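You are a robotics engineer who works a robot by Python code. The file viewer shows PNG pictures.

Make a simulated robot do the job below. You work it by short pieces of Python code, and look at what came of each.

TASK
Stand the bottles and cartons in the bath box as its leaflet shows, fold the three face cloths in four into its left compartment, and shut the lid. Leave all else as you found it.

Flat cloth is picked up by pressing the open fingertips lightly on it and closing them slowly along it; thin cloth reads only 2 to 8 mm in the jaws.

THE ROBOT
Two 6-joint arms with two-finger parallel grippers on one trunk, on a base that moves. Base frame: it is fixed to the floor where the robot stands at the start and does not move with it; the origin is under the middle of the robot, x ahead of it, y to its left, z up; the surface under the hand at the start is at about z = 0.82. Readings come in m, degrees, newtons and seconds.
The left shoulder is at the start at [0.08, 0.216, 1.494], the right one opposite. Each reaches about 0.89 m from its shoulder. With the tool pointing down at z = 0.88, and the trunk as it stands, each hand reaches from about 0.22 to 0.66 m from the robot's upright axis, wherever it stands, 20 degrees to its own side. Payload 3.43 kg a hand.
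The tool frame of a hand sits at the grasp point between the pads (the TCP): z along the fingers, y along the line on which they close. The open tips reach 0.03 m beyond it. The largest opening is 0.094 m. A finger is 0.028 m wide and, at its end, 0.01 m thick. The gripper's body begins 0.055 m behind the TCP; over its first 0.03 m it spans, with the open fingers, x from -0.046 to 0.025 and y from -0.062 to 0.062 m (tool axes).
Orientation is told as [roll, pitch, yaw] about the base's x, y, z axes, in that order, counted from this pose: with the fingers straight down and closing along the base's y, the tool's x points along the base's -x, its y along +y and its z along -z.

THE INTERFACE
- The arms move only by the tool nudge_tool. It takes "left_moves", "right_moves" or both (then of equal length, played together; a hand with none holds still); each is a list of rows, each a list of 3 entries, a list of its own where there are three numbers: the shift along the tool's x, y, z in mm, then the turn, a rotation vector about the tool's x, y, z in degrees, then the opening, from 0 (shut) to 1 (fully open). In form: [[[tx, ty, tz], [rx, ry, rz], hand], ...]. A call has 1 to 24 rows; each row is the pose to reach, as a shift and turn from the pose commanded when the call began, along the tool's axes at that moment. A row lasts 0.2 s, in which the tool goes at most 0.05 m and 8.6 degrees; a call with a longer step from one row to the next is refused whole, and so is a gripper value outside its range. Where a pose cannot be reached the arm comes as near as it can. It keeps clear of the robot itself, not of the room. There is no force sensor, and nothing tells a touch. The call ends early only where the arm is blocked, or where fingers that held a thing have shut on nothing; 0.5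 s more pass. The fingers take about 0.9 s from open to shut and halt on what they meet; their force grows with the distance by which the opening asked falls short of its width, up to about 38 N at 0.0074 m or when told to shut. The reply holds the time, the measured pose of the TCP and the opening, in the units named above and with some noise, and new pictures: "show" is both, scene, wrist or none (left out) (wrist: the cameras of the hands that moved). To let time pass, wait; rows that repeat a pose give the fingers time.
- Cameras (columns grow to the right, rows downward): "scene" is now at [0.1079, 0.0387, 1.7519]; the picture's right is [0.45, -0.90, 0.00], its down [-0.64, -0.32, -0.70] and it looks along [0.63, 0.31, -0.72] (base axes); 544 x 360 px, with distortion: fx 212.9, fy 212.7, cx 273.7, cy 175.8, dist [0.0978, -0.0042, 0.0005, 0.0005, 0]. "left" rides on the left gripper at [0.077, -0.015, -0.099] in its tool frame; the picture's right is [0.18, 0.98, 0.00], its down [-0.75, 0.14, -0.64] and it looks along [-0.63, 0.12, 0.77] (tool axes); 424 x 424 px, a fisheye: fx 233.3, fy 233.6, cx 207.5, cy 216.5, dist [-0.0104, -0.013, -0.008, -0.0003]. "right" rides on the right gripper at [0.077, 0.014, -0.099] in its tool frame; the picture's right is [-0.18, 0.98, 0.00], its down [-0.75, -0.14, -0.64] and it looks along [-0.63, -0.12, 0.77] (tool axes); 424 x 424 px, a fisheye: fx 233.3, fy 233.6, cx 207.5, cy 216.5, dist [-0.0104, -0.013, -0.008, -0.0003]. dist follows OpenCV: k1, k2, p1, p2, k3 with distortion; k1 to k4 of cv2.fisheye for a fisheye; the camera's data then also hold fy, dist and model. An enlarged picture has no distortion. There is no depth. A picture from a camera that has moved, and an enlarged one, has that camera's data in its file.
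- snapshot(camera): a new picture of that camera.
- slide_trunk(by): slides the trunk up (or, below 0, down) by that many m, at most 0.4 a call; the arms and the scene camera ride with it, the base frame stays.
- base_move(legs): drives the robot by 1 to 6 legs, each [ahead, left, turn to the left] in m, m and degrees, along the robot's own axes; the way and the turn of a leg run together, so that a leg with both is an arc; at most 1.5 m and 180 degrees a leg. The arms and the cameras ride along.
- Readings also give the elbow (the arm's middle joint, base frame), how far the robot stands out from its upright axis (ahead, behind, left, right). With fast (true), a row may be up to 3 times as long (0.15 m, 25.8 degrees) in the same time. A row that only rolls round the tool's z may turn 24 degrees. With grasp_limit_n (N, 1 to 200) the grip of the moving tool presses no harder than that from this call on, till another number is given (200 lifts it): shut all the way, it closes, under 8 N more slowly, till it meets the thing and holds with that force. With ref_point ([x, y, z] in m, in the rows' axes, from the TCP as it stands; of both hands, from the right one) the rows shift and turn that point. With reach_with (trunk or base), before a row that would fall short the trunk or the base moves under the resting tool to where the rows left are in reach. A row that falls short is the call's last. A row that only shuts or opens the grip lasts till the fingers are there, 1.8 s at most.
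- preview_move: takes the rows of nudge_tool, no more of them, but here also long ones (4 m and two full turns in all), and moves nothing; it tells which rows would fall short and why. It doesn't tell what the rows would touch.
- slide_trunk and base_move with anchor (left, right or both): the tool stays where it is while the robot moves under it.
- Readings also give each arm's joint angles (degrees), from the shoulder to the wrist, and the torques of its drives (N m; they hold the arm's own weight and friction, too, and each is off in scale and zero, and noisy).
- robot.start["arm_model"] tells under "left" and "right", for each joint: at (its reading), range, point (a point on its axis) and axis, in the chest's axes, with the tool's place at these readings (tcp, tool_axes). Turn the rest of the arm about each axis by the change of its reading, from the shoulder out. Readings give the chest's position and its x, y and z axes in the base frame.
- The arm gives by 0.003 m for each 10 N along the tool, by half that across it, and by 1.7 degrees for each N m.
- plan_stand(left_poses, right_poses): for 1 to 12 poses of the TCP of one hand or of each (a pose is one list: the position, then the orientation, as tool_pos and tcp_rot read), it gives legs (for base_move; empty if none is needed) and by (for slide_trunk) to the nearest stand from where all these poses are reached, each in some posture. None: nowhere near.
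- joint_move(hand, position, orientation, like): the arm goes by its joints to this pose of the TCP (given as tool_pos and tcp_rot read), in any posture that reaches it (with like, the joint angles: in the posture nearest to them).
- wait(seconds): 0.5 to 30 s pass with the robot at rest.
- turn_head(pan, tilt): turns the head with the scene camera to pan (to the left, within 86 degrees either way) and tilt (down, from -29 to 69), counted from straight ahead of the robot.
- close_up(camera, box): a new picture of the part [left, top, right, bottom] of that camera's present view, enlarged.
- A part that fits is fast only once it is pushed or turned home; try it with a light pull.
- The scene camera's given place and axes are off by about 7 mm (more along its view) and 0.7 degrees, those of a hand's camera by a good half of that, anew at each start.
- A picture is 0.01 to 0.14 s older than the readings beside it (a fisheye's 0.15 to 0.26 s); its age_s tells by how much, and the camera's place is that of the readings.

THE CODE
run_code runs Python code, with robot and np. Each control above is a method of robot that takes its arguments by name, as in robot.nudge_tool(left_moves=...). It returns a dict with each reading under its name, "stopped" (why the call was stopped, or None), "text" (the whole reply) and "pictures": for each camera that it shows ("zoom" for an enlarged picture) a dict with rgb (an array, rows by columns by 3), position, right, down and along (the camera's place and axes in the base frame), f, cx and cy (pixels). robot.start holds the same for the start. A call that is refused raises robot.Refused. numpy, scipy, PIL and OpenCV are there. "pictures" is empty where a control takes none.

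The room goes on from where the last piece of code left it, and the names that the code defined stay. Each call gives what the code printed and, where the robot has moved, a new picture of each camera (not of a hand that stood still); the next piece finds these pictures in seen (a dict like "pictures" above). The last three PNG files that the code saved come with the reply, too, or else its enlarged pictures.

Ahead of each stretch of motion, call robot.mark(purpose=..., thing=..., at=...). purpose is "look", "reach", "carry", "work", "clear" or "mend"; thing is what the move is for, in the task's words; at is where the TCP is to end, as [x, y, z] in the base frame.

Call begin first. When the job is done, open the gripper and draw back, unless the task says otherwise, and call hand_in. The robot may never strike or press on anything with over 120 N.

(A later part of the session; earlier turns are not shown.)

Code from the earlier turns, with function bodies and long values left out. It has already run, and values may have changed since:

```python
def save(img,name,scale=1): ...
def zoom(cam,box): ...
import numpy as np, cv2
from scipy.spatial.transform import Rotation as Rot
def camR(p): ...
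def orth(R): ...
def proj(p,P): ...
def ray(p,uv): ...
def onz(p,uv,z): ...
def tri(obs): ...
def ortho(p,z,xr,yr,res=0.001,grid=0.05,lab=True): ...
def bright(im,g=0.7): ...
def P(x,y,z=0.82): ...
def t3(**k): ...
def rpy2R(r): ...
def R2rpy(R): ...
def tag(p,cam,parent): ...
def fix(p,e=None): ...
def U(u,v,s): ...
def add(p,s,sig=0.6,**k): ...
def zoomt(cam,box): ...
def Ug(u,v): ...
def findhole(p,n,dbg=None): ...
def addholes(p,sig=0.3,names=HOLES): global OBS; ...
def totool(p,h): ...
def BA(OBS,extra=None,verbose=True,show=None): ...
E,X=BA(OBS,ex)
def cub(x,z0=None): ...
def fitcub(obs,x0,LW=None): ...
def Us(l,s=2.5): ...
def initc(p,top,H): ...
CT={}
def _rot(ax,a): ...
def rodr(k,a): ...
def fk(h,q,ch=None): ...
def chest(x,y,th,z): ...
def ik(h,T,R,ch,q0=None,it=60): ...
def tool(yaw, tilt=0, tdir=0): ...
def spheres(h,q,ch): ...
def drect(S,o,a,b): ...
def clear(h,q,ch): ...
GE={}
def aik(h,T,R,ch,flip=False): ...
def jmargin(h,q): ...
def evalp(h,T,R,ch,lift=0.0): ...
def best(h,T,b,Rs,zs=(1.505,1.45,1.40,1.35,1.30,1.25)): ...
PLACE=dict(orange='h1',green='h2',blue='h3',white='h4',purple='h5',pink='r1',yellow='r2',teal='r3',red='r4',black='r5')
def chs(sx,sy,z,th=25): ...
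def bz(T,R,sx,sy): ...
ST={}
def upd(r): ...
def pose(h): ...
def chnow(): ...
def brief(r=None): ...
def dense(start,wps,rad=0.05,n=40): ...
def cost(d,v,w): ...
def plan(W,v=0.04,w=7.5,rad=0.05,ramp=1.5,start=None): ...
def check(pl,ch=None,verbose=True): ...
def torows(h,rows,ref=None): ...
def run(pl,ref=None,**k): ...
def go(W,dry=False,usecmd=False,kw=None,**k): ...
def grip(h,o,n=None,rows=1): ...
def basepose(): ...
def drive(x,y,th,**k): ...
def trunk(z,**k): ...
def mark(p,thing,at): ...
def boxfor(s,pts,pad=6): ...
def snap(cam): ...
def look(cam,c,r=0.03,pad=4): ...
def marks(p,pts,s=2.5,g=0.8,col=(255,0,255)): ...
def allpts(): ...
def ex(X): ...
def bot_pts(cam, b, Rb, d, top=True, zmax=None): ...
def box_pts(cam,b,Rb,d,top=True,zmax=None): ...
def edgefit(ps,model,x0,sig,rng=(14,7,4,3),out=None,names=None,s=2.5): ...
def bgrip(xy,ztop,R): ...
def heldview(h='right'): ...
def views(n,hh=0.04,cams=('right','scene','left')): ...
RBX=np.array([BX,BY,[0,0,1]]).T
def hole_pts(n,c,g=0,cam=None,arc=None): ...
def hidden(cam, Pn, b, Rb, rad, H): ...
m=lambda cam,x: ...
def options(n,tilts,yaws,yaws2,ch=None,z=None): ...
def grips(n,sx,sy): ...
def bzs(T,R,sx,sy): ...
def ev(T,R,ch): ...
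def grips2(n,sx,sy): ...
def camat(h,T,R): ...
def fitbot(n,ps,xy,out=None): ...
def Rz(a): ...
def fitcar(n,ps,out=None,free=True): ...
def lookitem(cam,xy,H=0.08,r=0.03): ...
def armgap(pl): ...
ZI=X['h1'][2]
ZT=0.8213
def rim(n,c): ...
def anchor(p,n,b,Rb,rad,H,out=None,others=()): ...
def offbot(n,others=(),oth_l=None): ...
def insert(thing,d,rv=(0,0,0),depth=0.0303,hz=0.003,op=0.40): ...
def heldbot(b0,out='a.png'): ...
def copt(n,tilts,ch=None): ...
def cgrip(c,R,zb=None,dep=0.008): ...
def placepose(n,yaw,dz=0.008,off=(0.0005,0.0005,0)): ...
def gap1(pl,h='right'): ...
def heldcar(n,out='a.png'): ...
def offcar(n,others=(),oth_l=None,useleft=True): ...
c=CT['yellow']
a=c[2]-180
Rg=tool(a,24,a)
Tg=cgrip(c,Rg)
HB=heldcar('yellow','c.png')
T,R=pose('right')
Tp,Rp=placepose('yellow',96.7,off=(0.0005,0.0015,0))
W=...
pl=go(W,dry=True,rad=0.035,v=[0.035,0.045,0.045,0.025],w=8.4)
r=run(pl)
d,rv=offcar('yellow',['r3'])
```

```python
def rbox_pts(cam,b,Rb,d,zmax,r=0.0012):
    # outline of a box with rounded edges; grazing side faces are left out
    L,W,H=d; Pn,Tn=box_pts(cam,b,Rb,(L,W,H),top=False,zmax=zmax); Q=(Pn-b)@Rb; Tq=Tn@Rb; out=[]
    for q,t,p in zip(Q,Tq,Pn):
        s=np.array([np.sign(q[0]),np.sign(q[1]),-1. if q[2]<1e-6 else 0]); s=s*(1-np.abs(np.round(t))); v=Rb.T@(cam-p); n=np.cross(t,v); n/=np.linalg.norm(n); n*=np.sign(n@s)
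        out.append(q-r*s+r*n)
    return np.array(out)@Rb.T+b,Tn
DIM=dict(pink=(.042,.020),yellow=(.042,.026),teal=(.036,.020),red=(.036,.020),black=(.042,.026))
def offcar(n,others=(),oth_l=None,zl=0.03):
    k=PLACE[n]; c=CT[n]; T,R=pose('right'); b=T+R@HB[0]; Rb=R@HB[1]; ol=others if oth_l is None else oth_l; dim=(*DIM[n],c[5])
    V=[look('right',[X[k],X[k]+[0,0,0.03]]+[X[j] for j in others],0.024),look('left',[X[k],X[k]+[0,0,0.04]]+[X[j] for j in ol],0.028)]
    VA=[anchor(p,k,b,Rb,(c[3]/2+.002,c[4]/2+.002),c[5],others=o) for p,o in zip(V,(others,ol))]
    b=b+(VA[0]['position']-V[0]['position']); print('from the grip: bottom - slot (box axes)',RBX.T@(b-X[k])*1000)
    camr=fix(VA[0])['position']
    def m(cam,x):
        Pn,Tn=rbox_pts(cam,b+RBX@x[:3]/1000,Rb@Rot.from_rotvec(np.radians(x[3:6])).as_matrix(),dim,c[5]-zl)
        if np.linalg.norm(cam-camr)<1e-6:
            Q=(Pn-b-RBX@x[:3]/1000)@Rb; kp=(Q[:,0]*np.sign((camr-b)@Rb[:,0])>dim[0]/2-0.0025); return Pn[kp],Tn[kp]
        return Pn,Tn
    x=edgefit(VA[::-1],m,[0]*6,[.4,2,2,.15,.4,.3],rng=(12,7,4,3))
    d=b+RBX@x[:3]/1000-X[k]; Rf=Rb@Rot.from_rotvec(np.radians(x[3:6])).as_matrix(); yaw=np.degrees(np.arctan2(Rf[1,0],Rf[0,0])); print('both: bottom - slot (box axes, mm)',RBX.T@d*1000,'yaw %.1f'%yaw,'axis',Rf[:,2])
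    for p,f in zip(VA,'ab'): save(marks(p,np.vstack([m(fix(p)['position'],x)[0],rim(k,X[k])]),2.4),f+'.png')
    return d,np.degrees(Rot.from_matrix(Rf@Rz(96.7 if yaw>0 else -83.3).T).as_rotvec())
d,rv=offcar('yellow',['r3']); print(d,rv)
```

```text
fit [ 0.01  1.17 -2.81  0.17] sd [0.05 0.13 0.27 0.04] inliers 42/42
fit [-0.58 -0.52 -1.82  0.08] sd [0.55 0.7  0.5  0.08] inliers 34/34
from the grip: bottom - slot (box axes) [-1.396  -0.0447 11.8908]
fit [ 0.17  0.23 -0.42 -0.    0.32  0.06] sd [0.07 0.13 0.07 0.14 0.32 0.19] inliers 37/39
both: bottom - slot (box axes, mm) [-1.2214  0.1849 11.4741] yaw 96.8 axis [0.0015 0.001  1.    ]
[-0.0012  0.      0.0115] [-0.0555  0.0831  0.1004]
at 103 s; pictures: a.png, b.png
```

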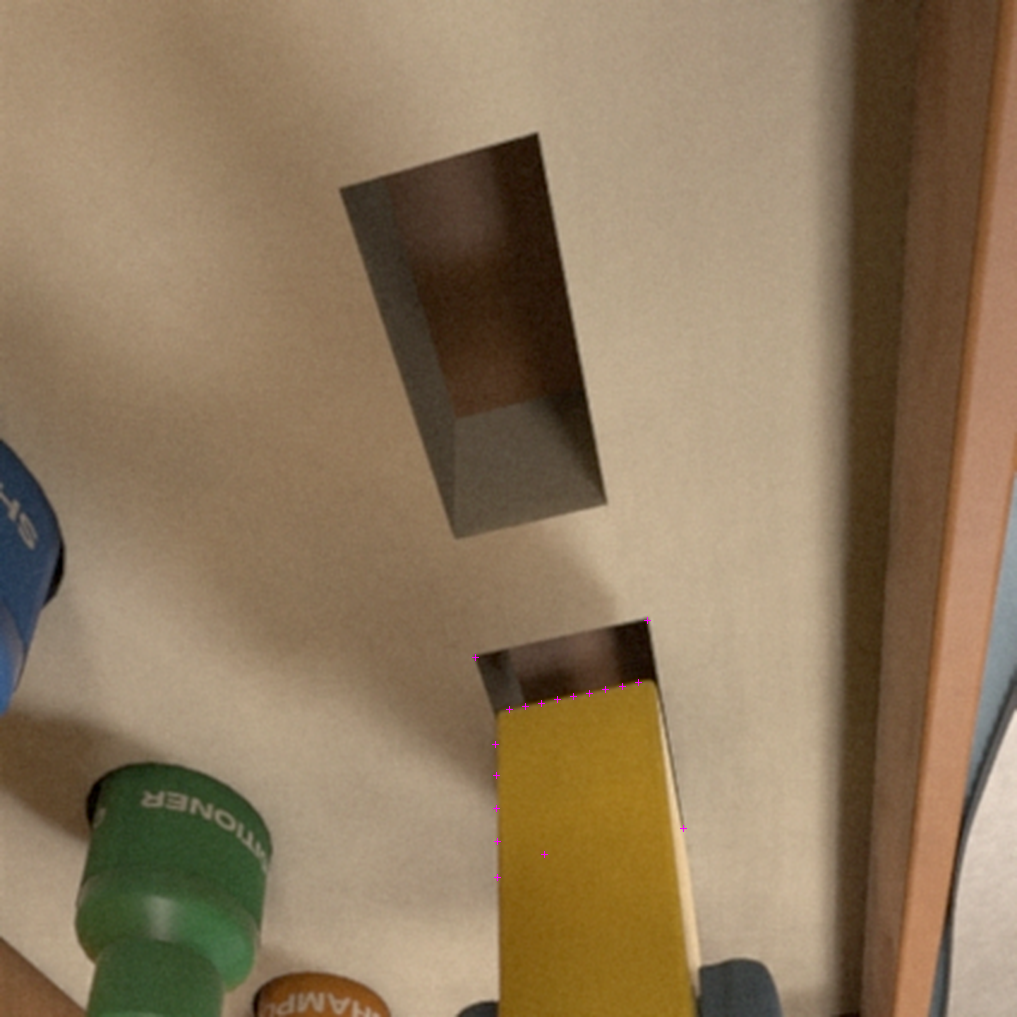

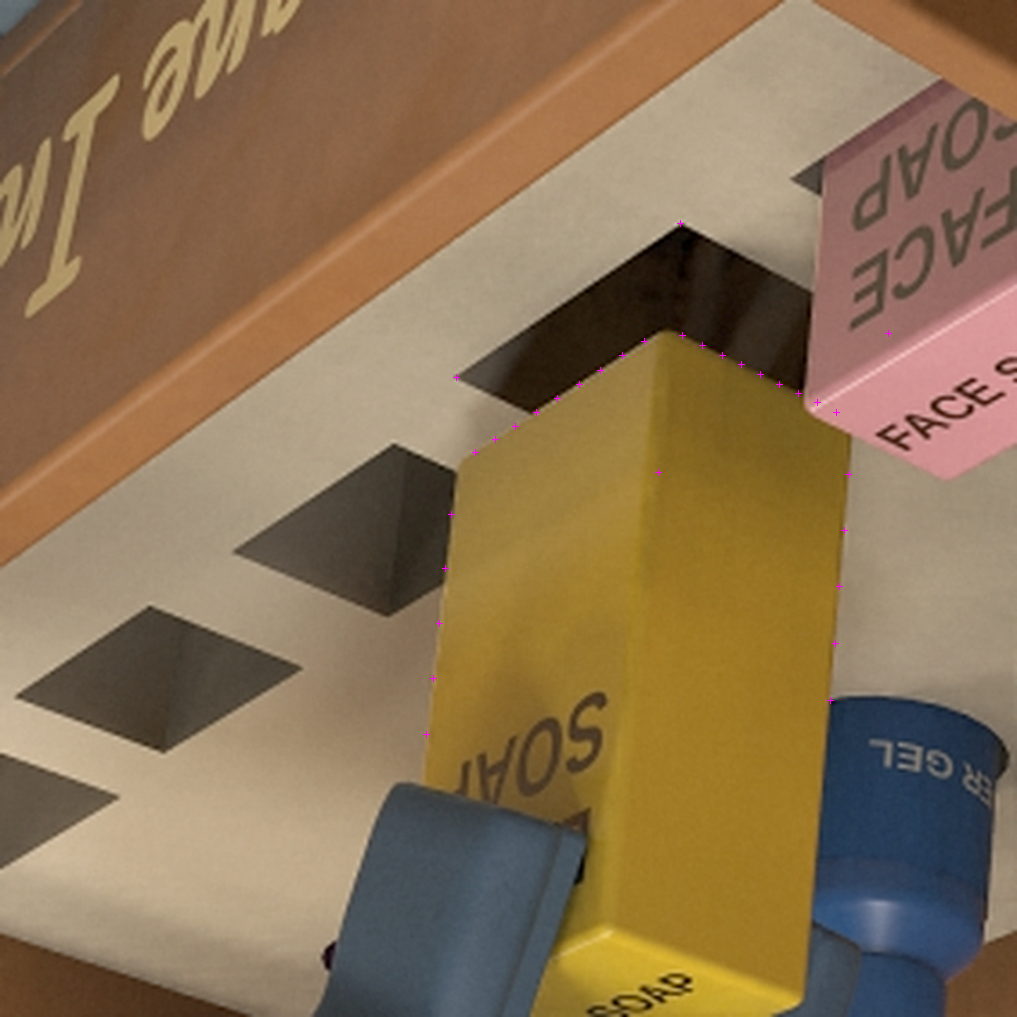

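```python
r=insert('yellow carton',d,depth=0.0288)
p=look('left',[X['r2'],X['r2']+[0,0,0.04]],0.04); save(p['rgb'],'b.png',2)
print(CT['teal'])
for sx,sy in((0.20,-0.017),(0.19,-0.017),(0.18,-0.017),(0.17,-0.017),(0.16,-0.017),(0.19,0.01),(0.18,0.02)):
    print(sx,sy); copt('teal',(-22,-16,-10),chs(sx,sy,1.4935,15))
```

```text
right rows 9 clear(leaf,lid,wall) [0.06  0.075 0.184] at [8 8 8] jmargin 32@0 min elbow 60 max dq 2 end q [ -9.  22.   0.  60.  24. -76. -77.]
t 105.0 stopped: None | chest [0.0864, 0.1699, 1.4935] base [0.0851, 0.1693, 15.0]
  left [0.48, 0.4998, 1.0598] [3.5, -34.9, -51.0] w 0.0941 q [17.7, 0.0, 0.0, 114.2, 35.1, -102.9, -70.9] tq [-0.39, 8.98, 0.52, 6.98, 0.55, 0.28, 0.03]
  right [0.646, 0.2634, 0.907] [0.0, -24.5, 96.7] w 0.0258 q [-9.5, 21.9, 0.0, 60.8, 24.0, -76.1, -76.9] tq [0.0, 16.29, 0.68, 7.8, 0.67, 0.34, 0.07]
err [-0.2346  0.4411  0.7741]
[ 0.6635 -0.0977 46.      0.0355  0.02    0.07  ]
0.2 -0.017
tilt -22 pick 46: el 44 jm 24 q7 -46 cl [0.012 0.143] | place 97: el 35 jm 31 q7 -58 cl [0.136 0.075] | place -83: el 60 jm 35 q7 97 cl [0.033 0.075]
tilt -16 pick 46: el 53 jm 24 q7 -49 cl [0.002 0.158] | place 97: el 44 jm 30 q7 -61 cl [0.119 0.075] | place -83: el 61 jm 34 q7 101 cl [0.048 0.075]
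tilt -10 pick 46: el 59 jm 25 q7 -52 cl [-0.002  0.168] | place 97: el 51 jm 30 q7 -65 cl [0.104 0.075] | place -83: el 60 jm 33 q7 105 cl [0.064 0.075]
0.19 -0.017
tilt -22 pick 46: el 38 jm 27 q7 -46 cl [0.019 0.143] | place 97: el 29 jm 27 q7 -57 cl [0.144 0.075] | place -83: el 57 jm 36 q7 97 cl [0.035 0.075]
tilt -16 pick 46: el 48 jm 26 q7 -49 cl [0.007 0.158] | place 97: el 40 jm 32 q7 -62 cl [0.124 0.075] | place -83: el 58 jm 35 q7 100 cl [0.051 0.075]
tilt -10 pick 46: el 56 jm 27 q7 -51 cl [0.001 0.168] | place 97: el 47 jm 32 q7 -65 cl [0.109 0.075] | place -83: el 57 jm 34 q7 104 cl [0.067 0.075]
0.18 -0.017
tilt -22 pick 46: el 31 jm 29 q7 -45 cl [0.029 0.143] | place 97: el 15 jm 13 q7 -55 cl [0.161 0.075] | place -83: el 54 jm 37 q7 96 cl [0.038 0.075]
tilt -16 pick 46: el 44 jm 28 q7 -48 cl [0.012 0.158] | place 97: el 35 jm 33 q7 -61 cl [0.131 0.075] | place -83: el 54 jm 36 q7 100 cl [0.053 0.075]
tilt -10 pick 46: el 52 jm 28 q7 -51 cl [0.004 0.168] | place 97: el 43 jm 34 q7 -65 cl [0.114 0.075] | place -83: el 54 jm 35 q7 103 cl [0.07  0.075]
0.17 -0.017
tilt -22 pick 46: el 19 jm 17 q7 -43 cl [0.047 0.143] | place 97: -- | place -83: el 50 jm 39 q7 95 cl [0.041 0.075]
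tilt -16 pick 46: el 38 jm 30 q7 -48 cl [0.019 0.158] | place 97: el 27 jm 25 q7 -61 cl [0.139 0.075] | place -83: el 51 jm 38 q7 99 cl [0.056 0.075]
tilt -10 pick 46: el 48 jm 30 q7 -51 cl [0.008 0.168] | place 97: el 38 jm 36 q7 -65 cl [0.119 0.075] | place -83: el 50 jm 37 q7 103 cl [0.072 0.075]
0.16 -0.017
tilt -22 pick 46: -- | place 97: -- | place -83: el 46 jm 40 q7 94 cl [0.044 0.075]
tilt -16 pick 46: el 31 jm 29 q7 -47 cl [0.028 0.158] | place 97: -- | place -83: el 47 jm 39 q7 98 cl [0.06  0.075]
tilt -10 pick 46: el 43 jm 32 q7 -50 cl [0.013 0.168] | place 97: el 31 jm 29 q7 -65 cl [0.127 0.075] | place -83: el 46 jm 39 q7 102 cl [0.076 0.075]
0.19 0.01
tilt -22 pick 46: el 37 jm 28 q7 -48 cl [0.021 0.143] | place 97: el 40 jm 30 q7 -61 cl [0.143 0.075] | place -83: el 60 jm 34 q7 94 cl [0.042 0.075]
tilt -16 pick 46: el 47 jm 27 q7 -51 cl [0.009 0.158] | place 97: el 47 jm 30 q7 -65 cl [0.128 0.075] | place -83: el 61 jm 33 q7 98 cl [0.057 0.075]
tilt -10 pick 46: el 54 jm 28 q7 -54 cl [0.002 0.168] | place 97: el 52 jm 30 q7 -68 cl [0.114 0.075] | place -83: el 60 jm 33 q7 101 cl [0.073 0.075]
0.18 0.02
tilt -22 pick 46: el 29 jm 27 q7 -48 cl [0.033 0.143] | place 97: el 38 jm 32 q7 -62 cl [0.15  0.075] | place -83: el 57 jm 35 q7 92 cl [0.046 0.075]
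tilt -16 pick 46: el 42 jm 30 q7 -52 cl [0.015 0.158] | place 97: el 45 jm 31 q7 -66 cl [0.134 0.075] | place -83: el 58 jm 34 q7 96 cl [0.062 0.075]
tilt -10 pick 46: el 50 jm 30 q7 -55 cl [0.007 0.168] | place 97: el 51 jm 31 q7 -69 cl [0.12  0.075] | place -83: el 58 jm 33 q7 100 cl [0.077 0.075]
at 105 s; pictures: scene, right, b.png
```

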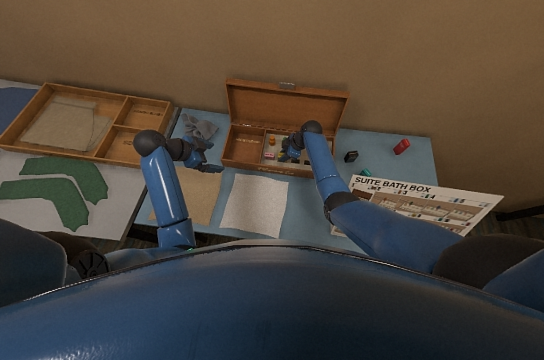

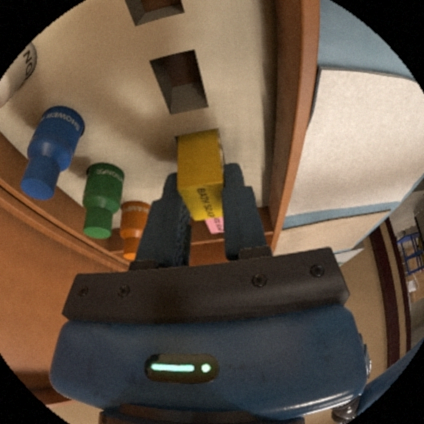

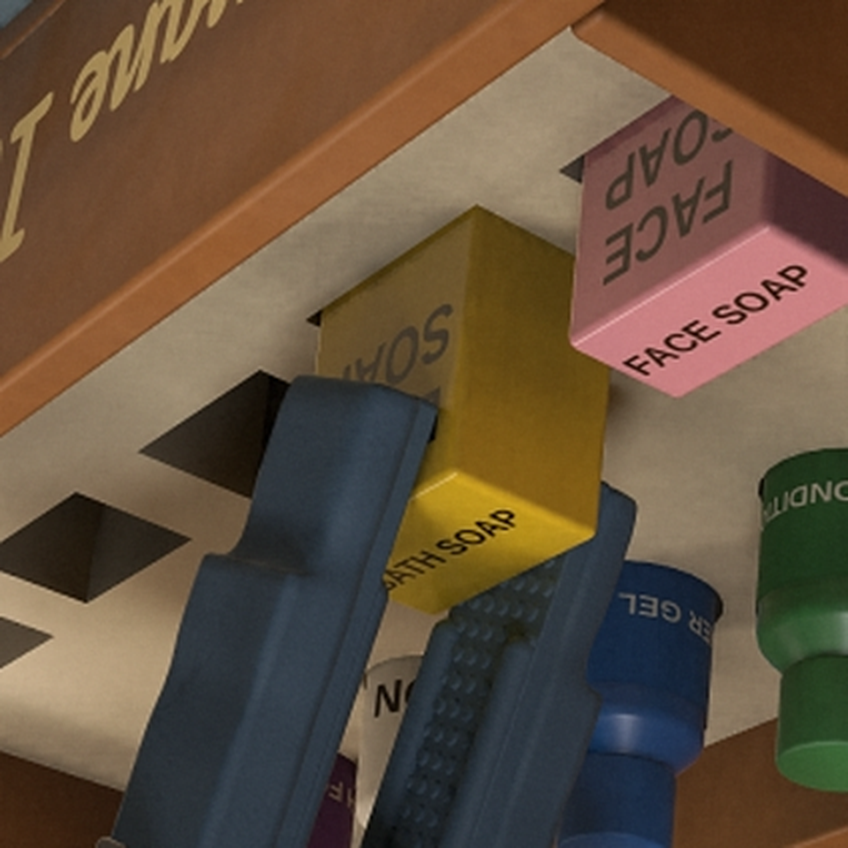

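```python
T,R=pose('right'); mark('clear','yellow carton',T); r=grip('right',0.39)
T,R=pose('right'); c=CT['teal']; a=c[2]; Rg=tool(a,-22,a); Tg=cgrip(c,Rg); print(Tg)
chC=chs(0.18,0.02,1.4935,15); print(chC[0])
Th=Tg+[0.03,0.03,0.085]; Rh=tool(a,-14,a)
W={'right':[(T+[0,-0.012,0.07],tool(92,20,92),0.42),([0.70,0.08,1.01],tool(68,3,68),0.48),(Th,Rh,0.5)]}
pl=go(W,dry=True,rad=0.04,v=[0.03,0.045,0.045],w=8.4)
pl2=plan({'right':[(Tg+[0.004,0.004,0.04],Rg,0.5),(Tg,Rg,0.4)]},start={'right':(Th,Rh,0.5)},v=0.02); check(pl2,chC)
```

```text
grip [0.0367] None
[ 0.6687 -0.0923  0.9018]
[0.0473 0.2077 1.4935]
right rows 12 clear(leaf,lid,wall) [0.029 0.076 0.144] at [11  0 11] jmargin 9@10 min elbow 63 max dq 7 end q [  16.   27.    0.   70.  -11. -106.  -49.]
right rows 7 clear(leaf,lid,wall) [0.032 0.142 0.146] at [5 0 0] jmargin 16@0 min elbow 29 max dq 7 end q [ 21.  40.   0.  29. -17. -83. -48.]
at 106 s; pictures: scene, right
```

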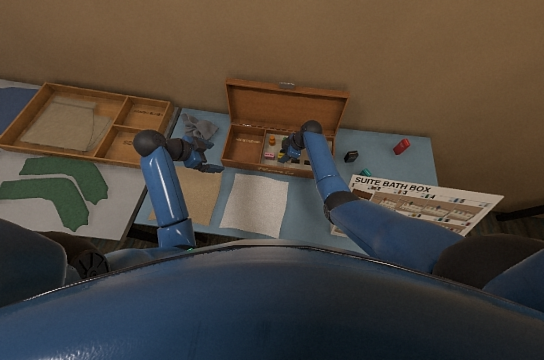

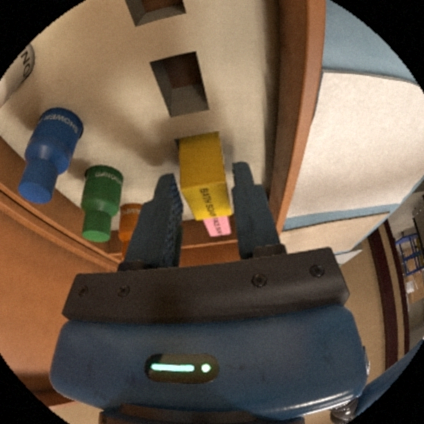

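```python
mark('reach','teal carton',Tg)
r=run(pl); 
r=drive(0.047,0.208,15,anchor='right'); brief(r)
ch=chnow(); print('shoulder',ch[1]@GE['right']['S']+ch[0]); copt('teal',(-23,-22,-21))
r=go({'right':[(Tg+[0.002,0.002,0.038],tool(a,-21,a),0.5)]},v=0.025); brief(r)
c=fitcar('teal',lookitem('right',CT['teal'],0.07),out='a.png'); print(c)
```

```text
t 110.8 stopped: None | chest [0.0495, 0.206, 1.4935] base [0.0469, 0.2098, 14.7]
  left [0.4418, 0.5374, 1.0597] [3.4, -34.8, -50.8] w 0.0941 q [17.7, 0.0, 0.0, 114.2, 35.1, -102.9, -70.9] tq [-0.51, 9.3, 0.39, 6.81, 0.53, 0.22, -0.01]
  right [0.6994, -0.0642, 0.9869] [0.0, 14.1, 45.9] w 0.0476 q [19.9, 34.4, 0.0, 57.1, -11.1, -100.2, -51.9] tq [-0.21, 18.51, 0.74, 7.85, -0.08, -0.01, -0.01]
shoulder [0.1822 0.0183 1.4934]
tilt -23 pick 46: el 28 jm 26 q7 -47 cl [0.034 0.139] | place 97: el 37 jm 31 q7 -61 cl [0.151 0.075] | place -83: el 58 jm 35 q7 92 cl [0.043 0.075]
tilt -22 pick 46: el 31 jm 29 q7 -48 cl [0.03  0.143] | place 97: el 38 jm 31 q7 -62 cl [0.148 0.075] | place -83: el 58 jm 35 q7 93 cl [0.045 0.075]
tilt -21 pick 46: el 34 jm 30 q7 -49 cl [0.026 0.147] | place 97: el 40 jm 31 q7 -63 cl [0.145 0.075] | place -83: el 58 jm 34 q7 93 cl [0.048 0.075]
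right rows 4 clear(leaf,lid,wall) [0.032 0.144 0.146] at [3 0 0] jmargin 15@0 min elbow 48 max dq 4 end q [ 21.  34.   0.  48. -16. -95. -51.]
t 112.0 stopped: None | chest [0.048, 0.2072, 1.4935] base [0.0467, 0.21, 14.7]
  left [0.4406, 0.5384, 1.0599] [3.5, -34.9, -50.8] w 0.0941 q [17.7, 0.0, 0.0, 114.2, 35.1, -102.9, -70.9] tq [-0.22, 8.71, 0.15, 7.49, 0.55, 0.29, 0.03]
  right [0.6694, -0.0892, 0.941] [-0.2, 21.1, 45.9] w 0.0476 q [20.9, 33.9, 0.0, 48.0, -16.6, -95.0, -51.4] tq [-0.89, 19.92, 0.05, 7.01, -0.33, -0.07, 0.06]
fit [ 4.06 -0.43  0.03  0.04  2.02  3.68 -5.73] sd [0.23 0.06 0.5  0.18 0.34 0.25 1.27] inliers 28/34
[ 0.6676 -0.0981 46.0391  0.0375  0.0237  0.0643]
at 112 s; pictures: scene, right, left, a.png
```

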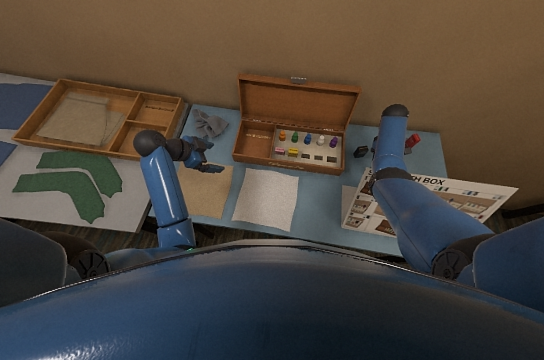

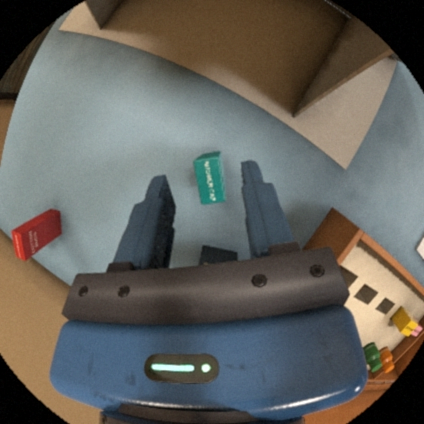

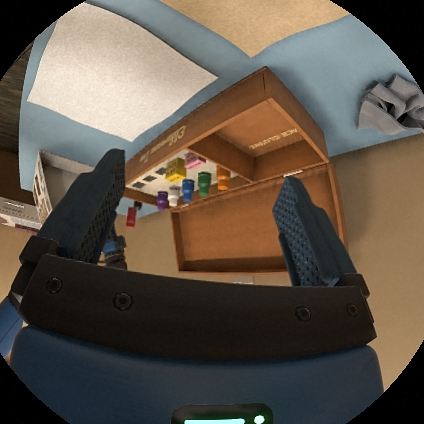

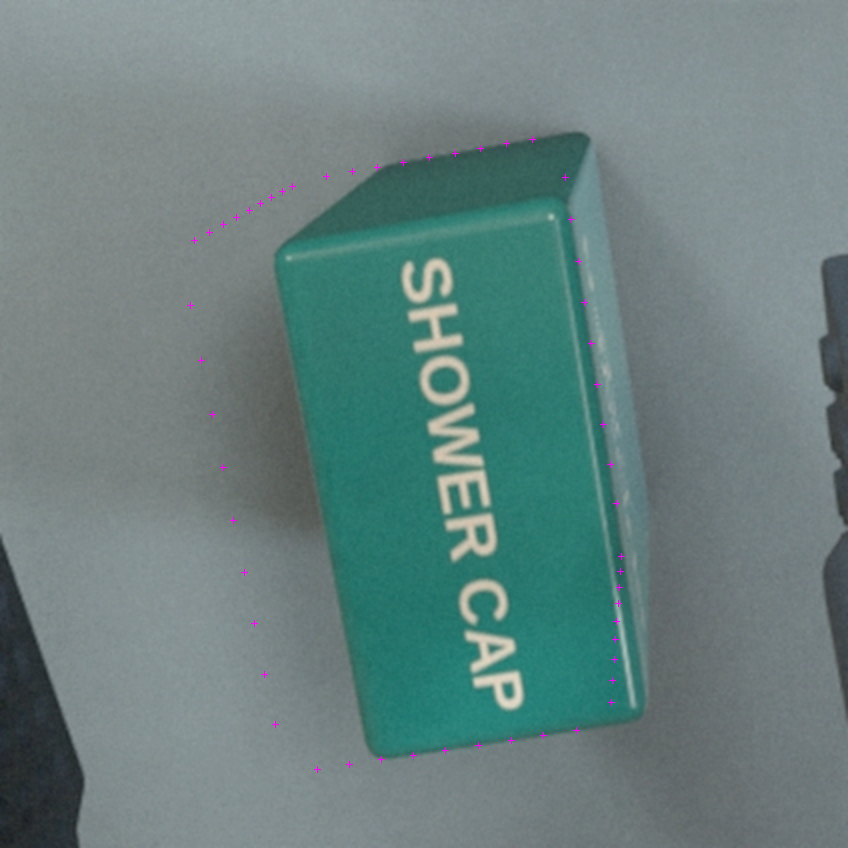

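```python
p=lookitem('right',CT['teal'],0.07)
c0=initc(p,Us([(274,244),(568,194),(650,719),(371,761)],2),0.0695); print(c0)
CT['teal'][:2]=c0[:2]; CT['teal'][2]=(c0[2]+90)%180-90
c=fitcar('teal',p,out='a.png',free=False); print(c)
```

```text
[np.float64(0.6634727471407423), np.float64(-0.09486012934250998), np.float64(46.05915935407559), np.float64(0.035574311308649534), np.float64(0.019520346036053064), 0.0695]
fit [-0.87 -0.52 -0.09  0.08 -0.93 -1.34  5.27] sd [0.15 0.05 0.51 0.12 0.23 0.13 0.86] inliers 50/54
[ 0.6626 -0.0954 46.1407  0.0346  0.0187  0.0753]
at 112 s; pictures: a.png
```

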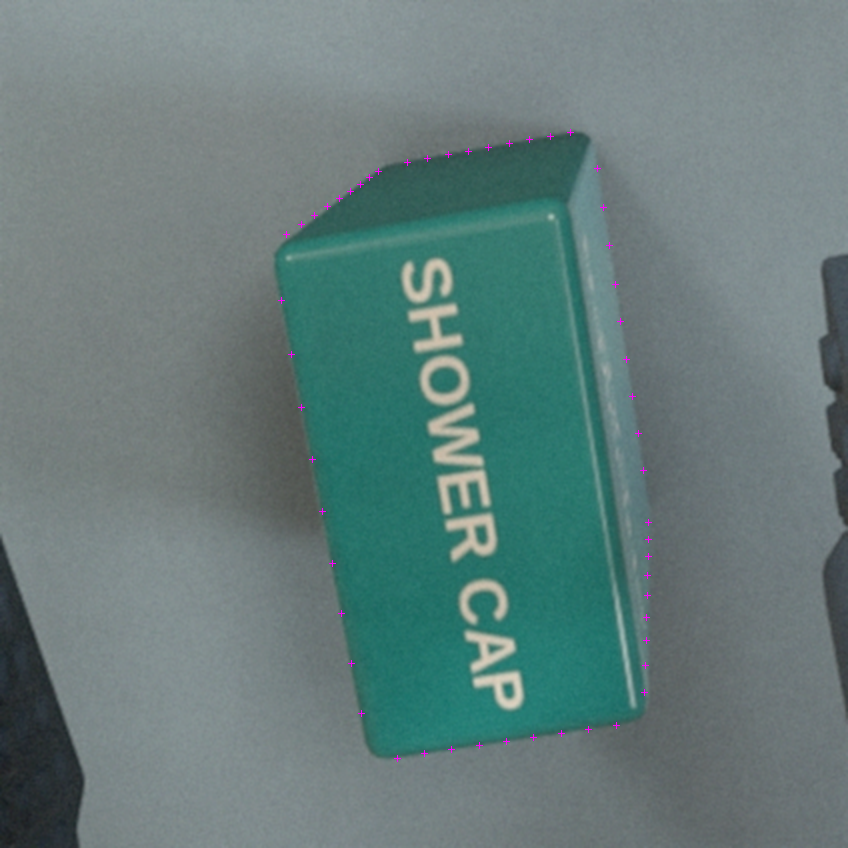

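```python
CT['teal'][:]=[0.6631,-0.0951,46.1,0.0357,0.0197,0.070]; c=CT['teal']; a=c[2]; Rg=tool(a,-22,a); Tg=cgrip(c,Rg)
r=go({'right':[(Tg,Rg,0.40)]},v=0.015); print('err',(pose('right')[0]-Tg)*1000,ST['right_tcp_rot'],R2rpy(Rg))
r=grip('right',0,6)
p=look('right',[[c[0],c[1],ZT],[c[0],c[1],ZT+c[5]]],0.03); T,R=pose('right')
v=R[:,1].copy(); u=np.cross(v,[0,0,1]); u/=np.linalg.norm(u); Rb0=np.array([u,v,np.cross(u,v)]).T; b0=np.array([c[0],c[1],ZT]); b0=b0-v*((b0-T)@v)
C8=np.array([b0+Rb0@[i*c[3]/2,j*c[4]/2,h] for i in(1,-1) for j in(1,-1) for h in(0,c[5])])
save(marks(p,C8,2),'c.png'); HB=(R.T@(b0-T),R.T@Rb0); print(HB[0])
Tp,Rp=placepose('teal',96.7,off=(0.0008,0.001,0)); print(Tp,R2rpy(Rp))
W={'right':[(T+[0.012,0.012,0.115],tool(a+6,-17,a+6)),([0.675,0.07,1.03],tool(75,-17,75)),(Tp+[0,0,0.065],tool(94,-21,94)),(Tp,Rp)]}
pl=go(W,dry=True,rad=0.035,v=[0.035,0.045,0.045,0.025],w=8.4); print(gap1(pl))
print([ (np.round(a_+b@HB[0],3)).tolist() for a_,b,c_ in pl['right']])
```

```text
right rows 5 clear(leaf,lid,wall) [0.029 0.142 0.166] at [2 4 4] jmargin 21@0 min elbow 30 max dq 5 end q [ 21.  39.   0.  30. -17. -84. -48.]
err [0.3049 0.0015 0.0563] [0.1, 21.5, 46.0] [-0.  22.  46.1]
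grip [0.0193] None
[-0.0229  0.      0.0773]
[0.6523 0.2193 0.9466] [-0.     21.6001 96.7   ]
right rows 14 clear(leaf,lid,wall) [0.028 0.084 0.159] at [ 0 13  5] jmargin 5@6 min elbow 38 max dq 12 end q [-16.  33.   0.  51. -20. -93. -65.]
(np.float64(0.255), 13)
[[0.665, -0.093, 0.833], [0.669, -0.089, 0.863], [0.674, -0.084, 0.896], [0.678, -0.072, 0.927], [0.678, -0.032, 0.94], [0.677, 0.011, 0.944], [0.675, 0.054, 0.947], [0.671, 0.096, 0.946], [0.664, 0.136, 0.941], [0.658, 0.177, 0.936], [0.654, 0.208, 0.919], [0.653, 0.212, 0.896], [0.653, 0.212, 0.874], [0.653, 0.212, 0.866]]
at 115 s; pictures: scene, right, c.png
```

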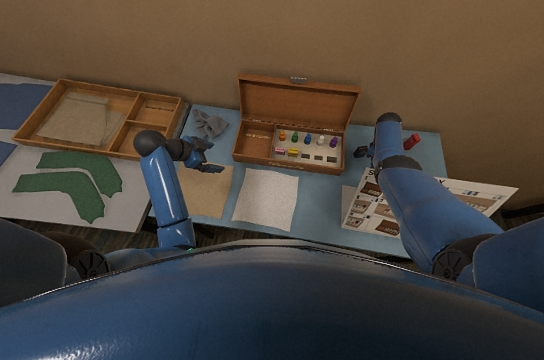

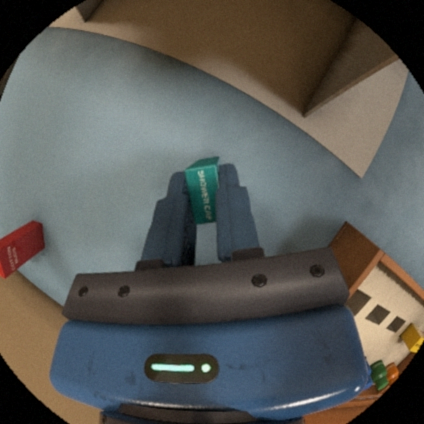

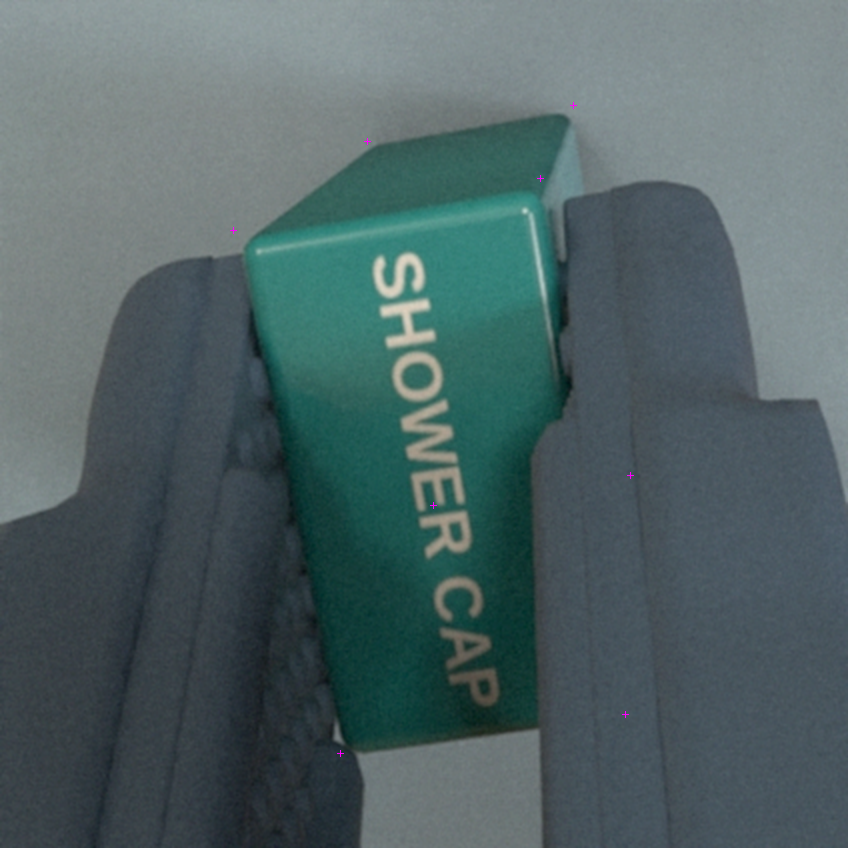

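```python
mark('carry','teal carton',Tp)
r=run(pl); brief(r)
d,rv=offcar('teal',['r4'],['r4']); print(d,rv)
```

```text
t 119.1 stopped: None | chest [0.0481, 0.2075, 1.4935] base [0.0467, 0.21, 14.7]
  left [0.4407, 0.5386, 1.0598] [3.5, -34.9, -50.8] w 0.0941 q [17.7, 0.0, 0.0, 114.2, 35.1, -102.9, -70.9] tq [-0.28, 8.61, 0.02, 6.86, 0.57, 0.28, -0.02]
  right [0.6524, 0.2187, 0.9452] [0.2, 22.0, 97.0] w 0.0193 q [-15.7, 32.7, 0.0, 50.7, -20.0, -92.7, -65.5] tq [0.47, 18.88, 0.23, 7.43, -0.32, -0.04, 0.01]
fit [0.79 1.22 0.59 0.14] sd [0.1  0.13 0.91 0.07] inliers 38/39
fit [-0.16 -0.74 -2.42 -0.  ] sd [0.68 0.99 0.54 0.07] inliers 39/39
from the grip: bottom - slot (box axes) [-0.2575 -1.3439  6.0806]
fit [0.45 0.86 0.06 0.03 0.22 0.25] sd [0.09 0.07 0.1  0.14 0.21 0.28] inliers 36/37
both: bottom - slot (box axes, mm) [ 0.1899 -0.4815  6.1446] yaw 97.2 axis [0.0025 0.0113 0.9999]
[ 0.0002 -0.0005  0.0061] [-0.6449  0.1436  0.4731]
at 119 s; pictures: scene, right, a.png, b.png
```

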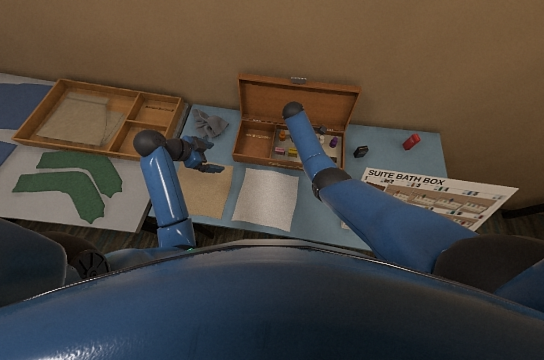

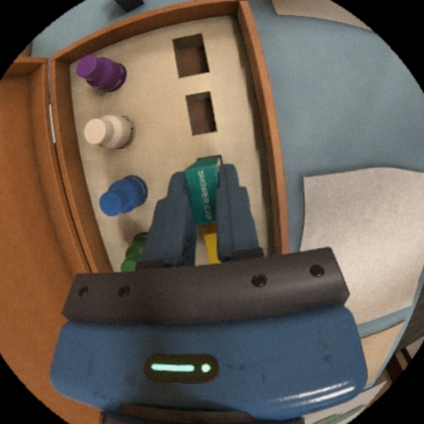

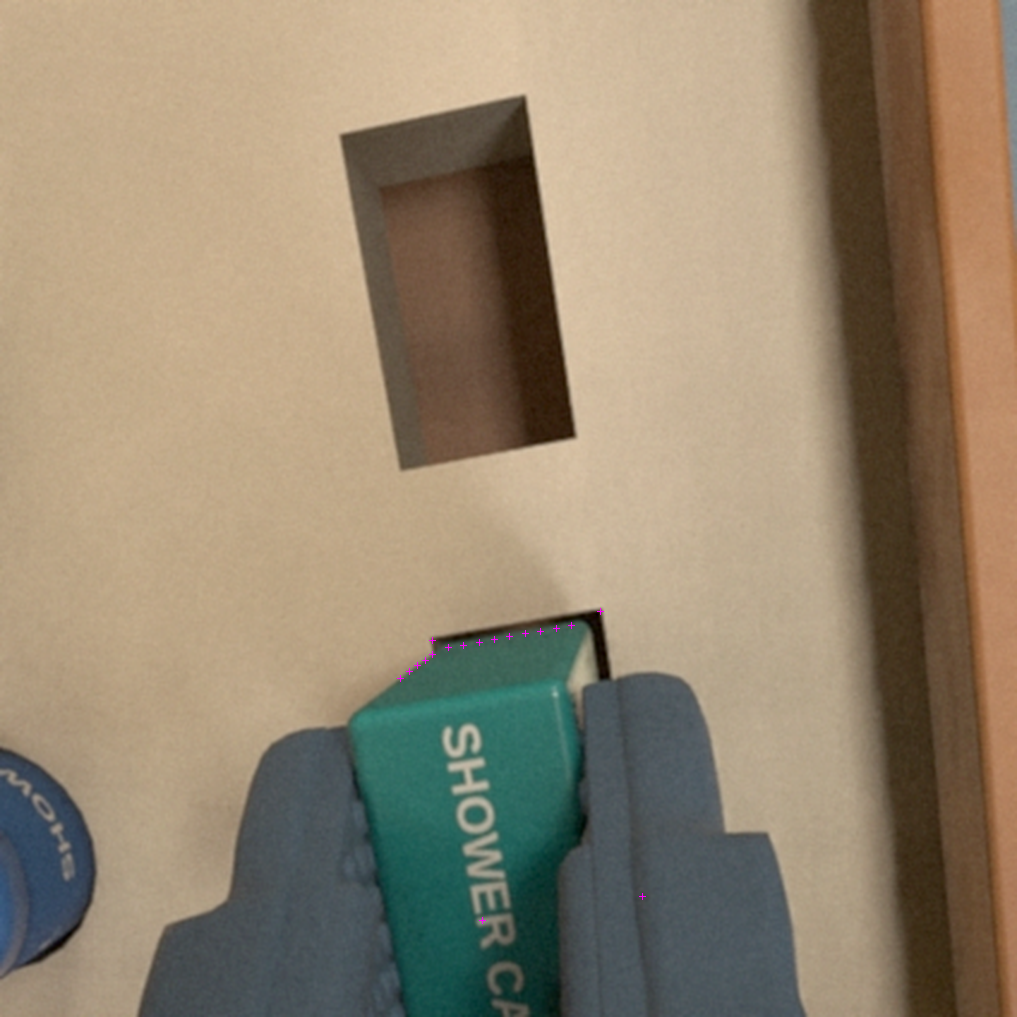

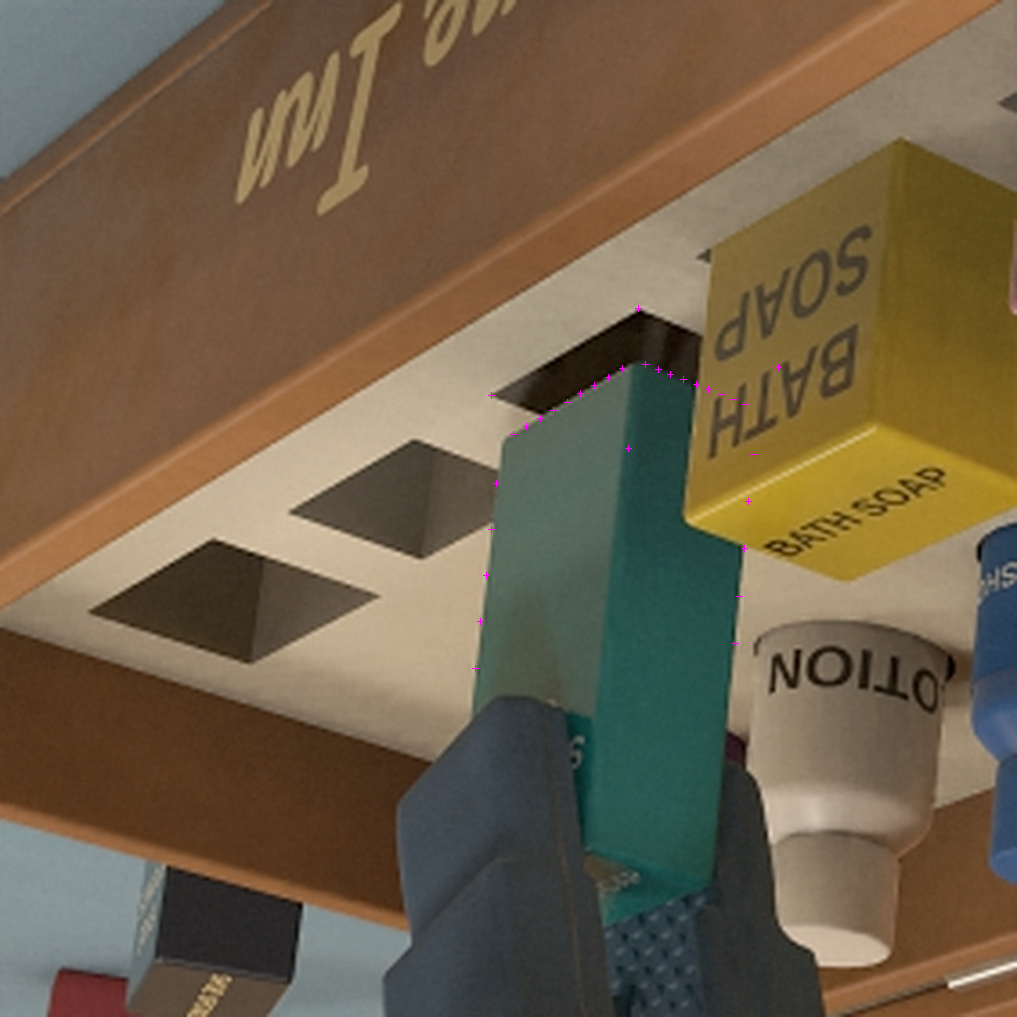

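```python
r=insert('teal carton',d,(-0.5,0,0.4),depth=0.029)
p=look('left',[X['r3'],X['r3']+[0,0,0.04]],0.04); save(p['rgb'],'b.png',2)
def bestc(n,ch):
    c=CT[n]; a=(c[2]+90)%180-90; h=X[PLACE[n]]; o=[]
    for t in range(-27,31,3):
        R=tool(a,t,a); c1=ev(cgrip(c,R),R,ch)
        for b in(96.7,-83.3):
            R2=tool(b,t,b); c2=ev(cgrip([*h[:2],0,0,0,c[5]],R2,ZI-0.03),R2,ch); o.append((round(min(c1,c2,.045)-abs(t)*1e-4,3),t,b))
    return max(o)
for z in(1.4935,1.46):
  for sx in(0.28,0.265,0.25):
    for sy in(0.02,-0.02,-0.06,-0.10):
        ch=chs(sx,sy,z,15); print(z,sx,sy,ch[0][:2].round(3),bestc('red',ch),bestc('black',ch))
```

```text
right rows 8 clear(leaf,lid,wall) [0.147 0.075 0.183] at [4 7 0] jmargin 23@0 min elbow 39 max dq 3 end q [-16.  36.   0.  39. -20. -84. -62.]
t 121.1 stopped: None | chest [0.0482, 0.2074, 1.4935] base [0.0467, 0.21, 14.7]
  left [0.4407, 0.5385, 1.0598] [3.5, -34.9, -50.8] w 0.0941 q [17.7, 0.0, 0.0, 114.2, 35.1, -102.9, -70.9] tq [-0.4, 8.8, 0.41, 6.96, 0.6, 0.26, 0.02]
  right [0.652, 0.2181, 0.9101] [0.0, 21.4, 96.5] w 0.0193 q [-15.5, 35.3, 0.0, 39.8, -19.6, -84.4, -62.4] tq [0.61, 19.26, 0.14, 7.17, -0.24, -0.18, -0.01]
err [-0.2069 -0.36   -0.0199]
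1.4935 0.28 0.02 [0.147 0.208] (-1.0, 3, 96.7) (np.float64(0.031), -27, 96.7)
1.4935 0.28 -0.02 [0.147 0.168] (0.043, 24, -83.3) (np.float64(0.017), -27, 96.7)
1.4935 0.28 -0.06 [0.147 0.128] (np.float64(0.042), 15, -83.3) (np.float64(0.01), -27, 96.7)
1.4935 0.28 -0.1 [0.147 0.088] (np.float64(0.033), 15, -83.3) (np.float64(0.006), -27, 96.7)
1.4935 0.265 0.02 [0.132 0.208] (-1.0, 3, 96.7) (np.float64(0.037), -24, 96.7)
1.4935 0.265 -0.02 [0.132 0.168] (-1.0, 3, 96.7) (np.float64(0.037), -27, 96.7)
1.4935 0.265 -0.06 [0.132 0.128] (0.043, 21, -83.3) (np.float64(0.026), -27, 96.7)
1.4935 0.265 -0.1 [0.132 0.088] (np.float64(0.039), 15, -83.3) (np.float64(0.021), -27, 96.7)
1.4935 0.25 0.02 [0.117 0.208] (-1.0, 3, 96.7) (0.043, -21, 96.7)
1.4935 0.25 -0.02 [0.117 0.168] (-1.0, 3, 96.7) (0.043, -24, 96.7)
1.4935 0.25 -0.06 [0.117 0.128] (np.float64(0.039), 30, -83.3) (np.float64(0.035), -24, 96.7)
1.4935 0.25 -0.1 [0.117 0.088] (0.043, 21, -83.3) (np.float64(0.033), -27, 96.7)
1.46 0.28 0.02 [0.147 0.208] (0.043, 18, -83.3) (np.float64(-0.01), -27, 96.7)
1.46 0.28 -0.02 [0.147 0.168] (np.float64(0.043), 12, -83.3) (np.float64(-0.02), -27, 96.7)
1.46 0.28 -0.06 [0.147 0.128] (np.float64(0.025), 9, -83.3) (np.float64(-0.025), -27, 96.7)
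1.46 0.28 -0.1 [0.147 0.088] (np.float64(0.014), 9, -83.3) (np.float64(-0.028), -27, 96.7)
1.46 0.265 0.02 [0.132 0.208] (np.float64(0.035), 30, -83.3) (np.float64(0.003), -27, 96.7)
1.46 0.265 -0.02 [0.132 0.168] (0.043, 15, -83.3) (np.float64(-0.008), -27, 96.7)
1.46 0.265 -0.06 [0.132 0.128] (np.float64(0.034), 12, -83.3) (np.float64(-0.015), -27, 96.7)
1.46 0.265 -0.1 [0.132 0.088] (np.float64(0.021), 12, -83.3) (np.float64(-0.018), -27, 96.7)
1.46 0.25 0.02 [0.117 0.208] (-1.0, 3, 96.7) (np.float64(0.022), -27, 96.7)
1.46 0.25 -0.02 [0.117 0.168] (np.float64(0.038), 24, -83.3) (np.float64(0.007), -27, 96.7)
1.46 0.25 -0.06 [0.117 0.128] (0.043, 15, -83.3) (np.float64(-0.001), -27, 96.7)
1.46 0.25 -0.1 [0.117 0.088] (np.float64(0.028), 12, -83.3) (np.float64(-0.005), -27, 96.7)
at 121 s; pictures: scene, right, b.png
```

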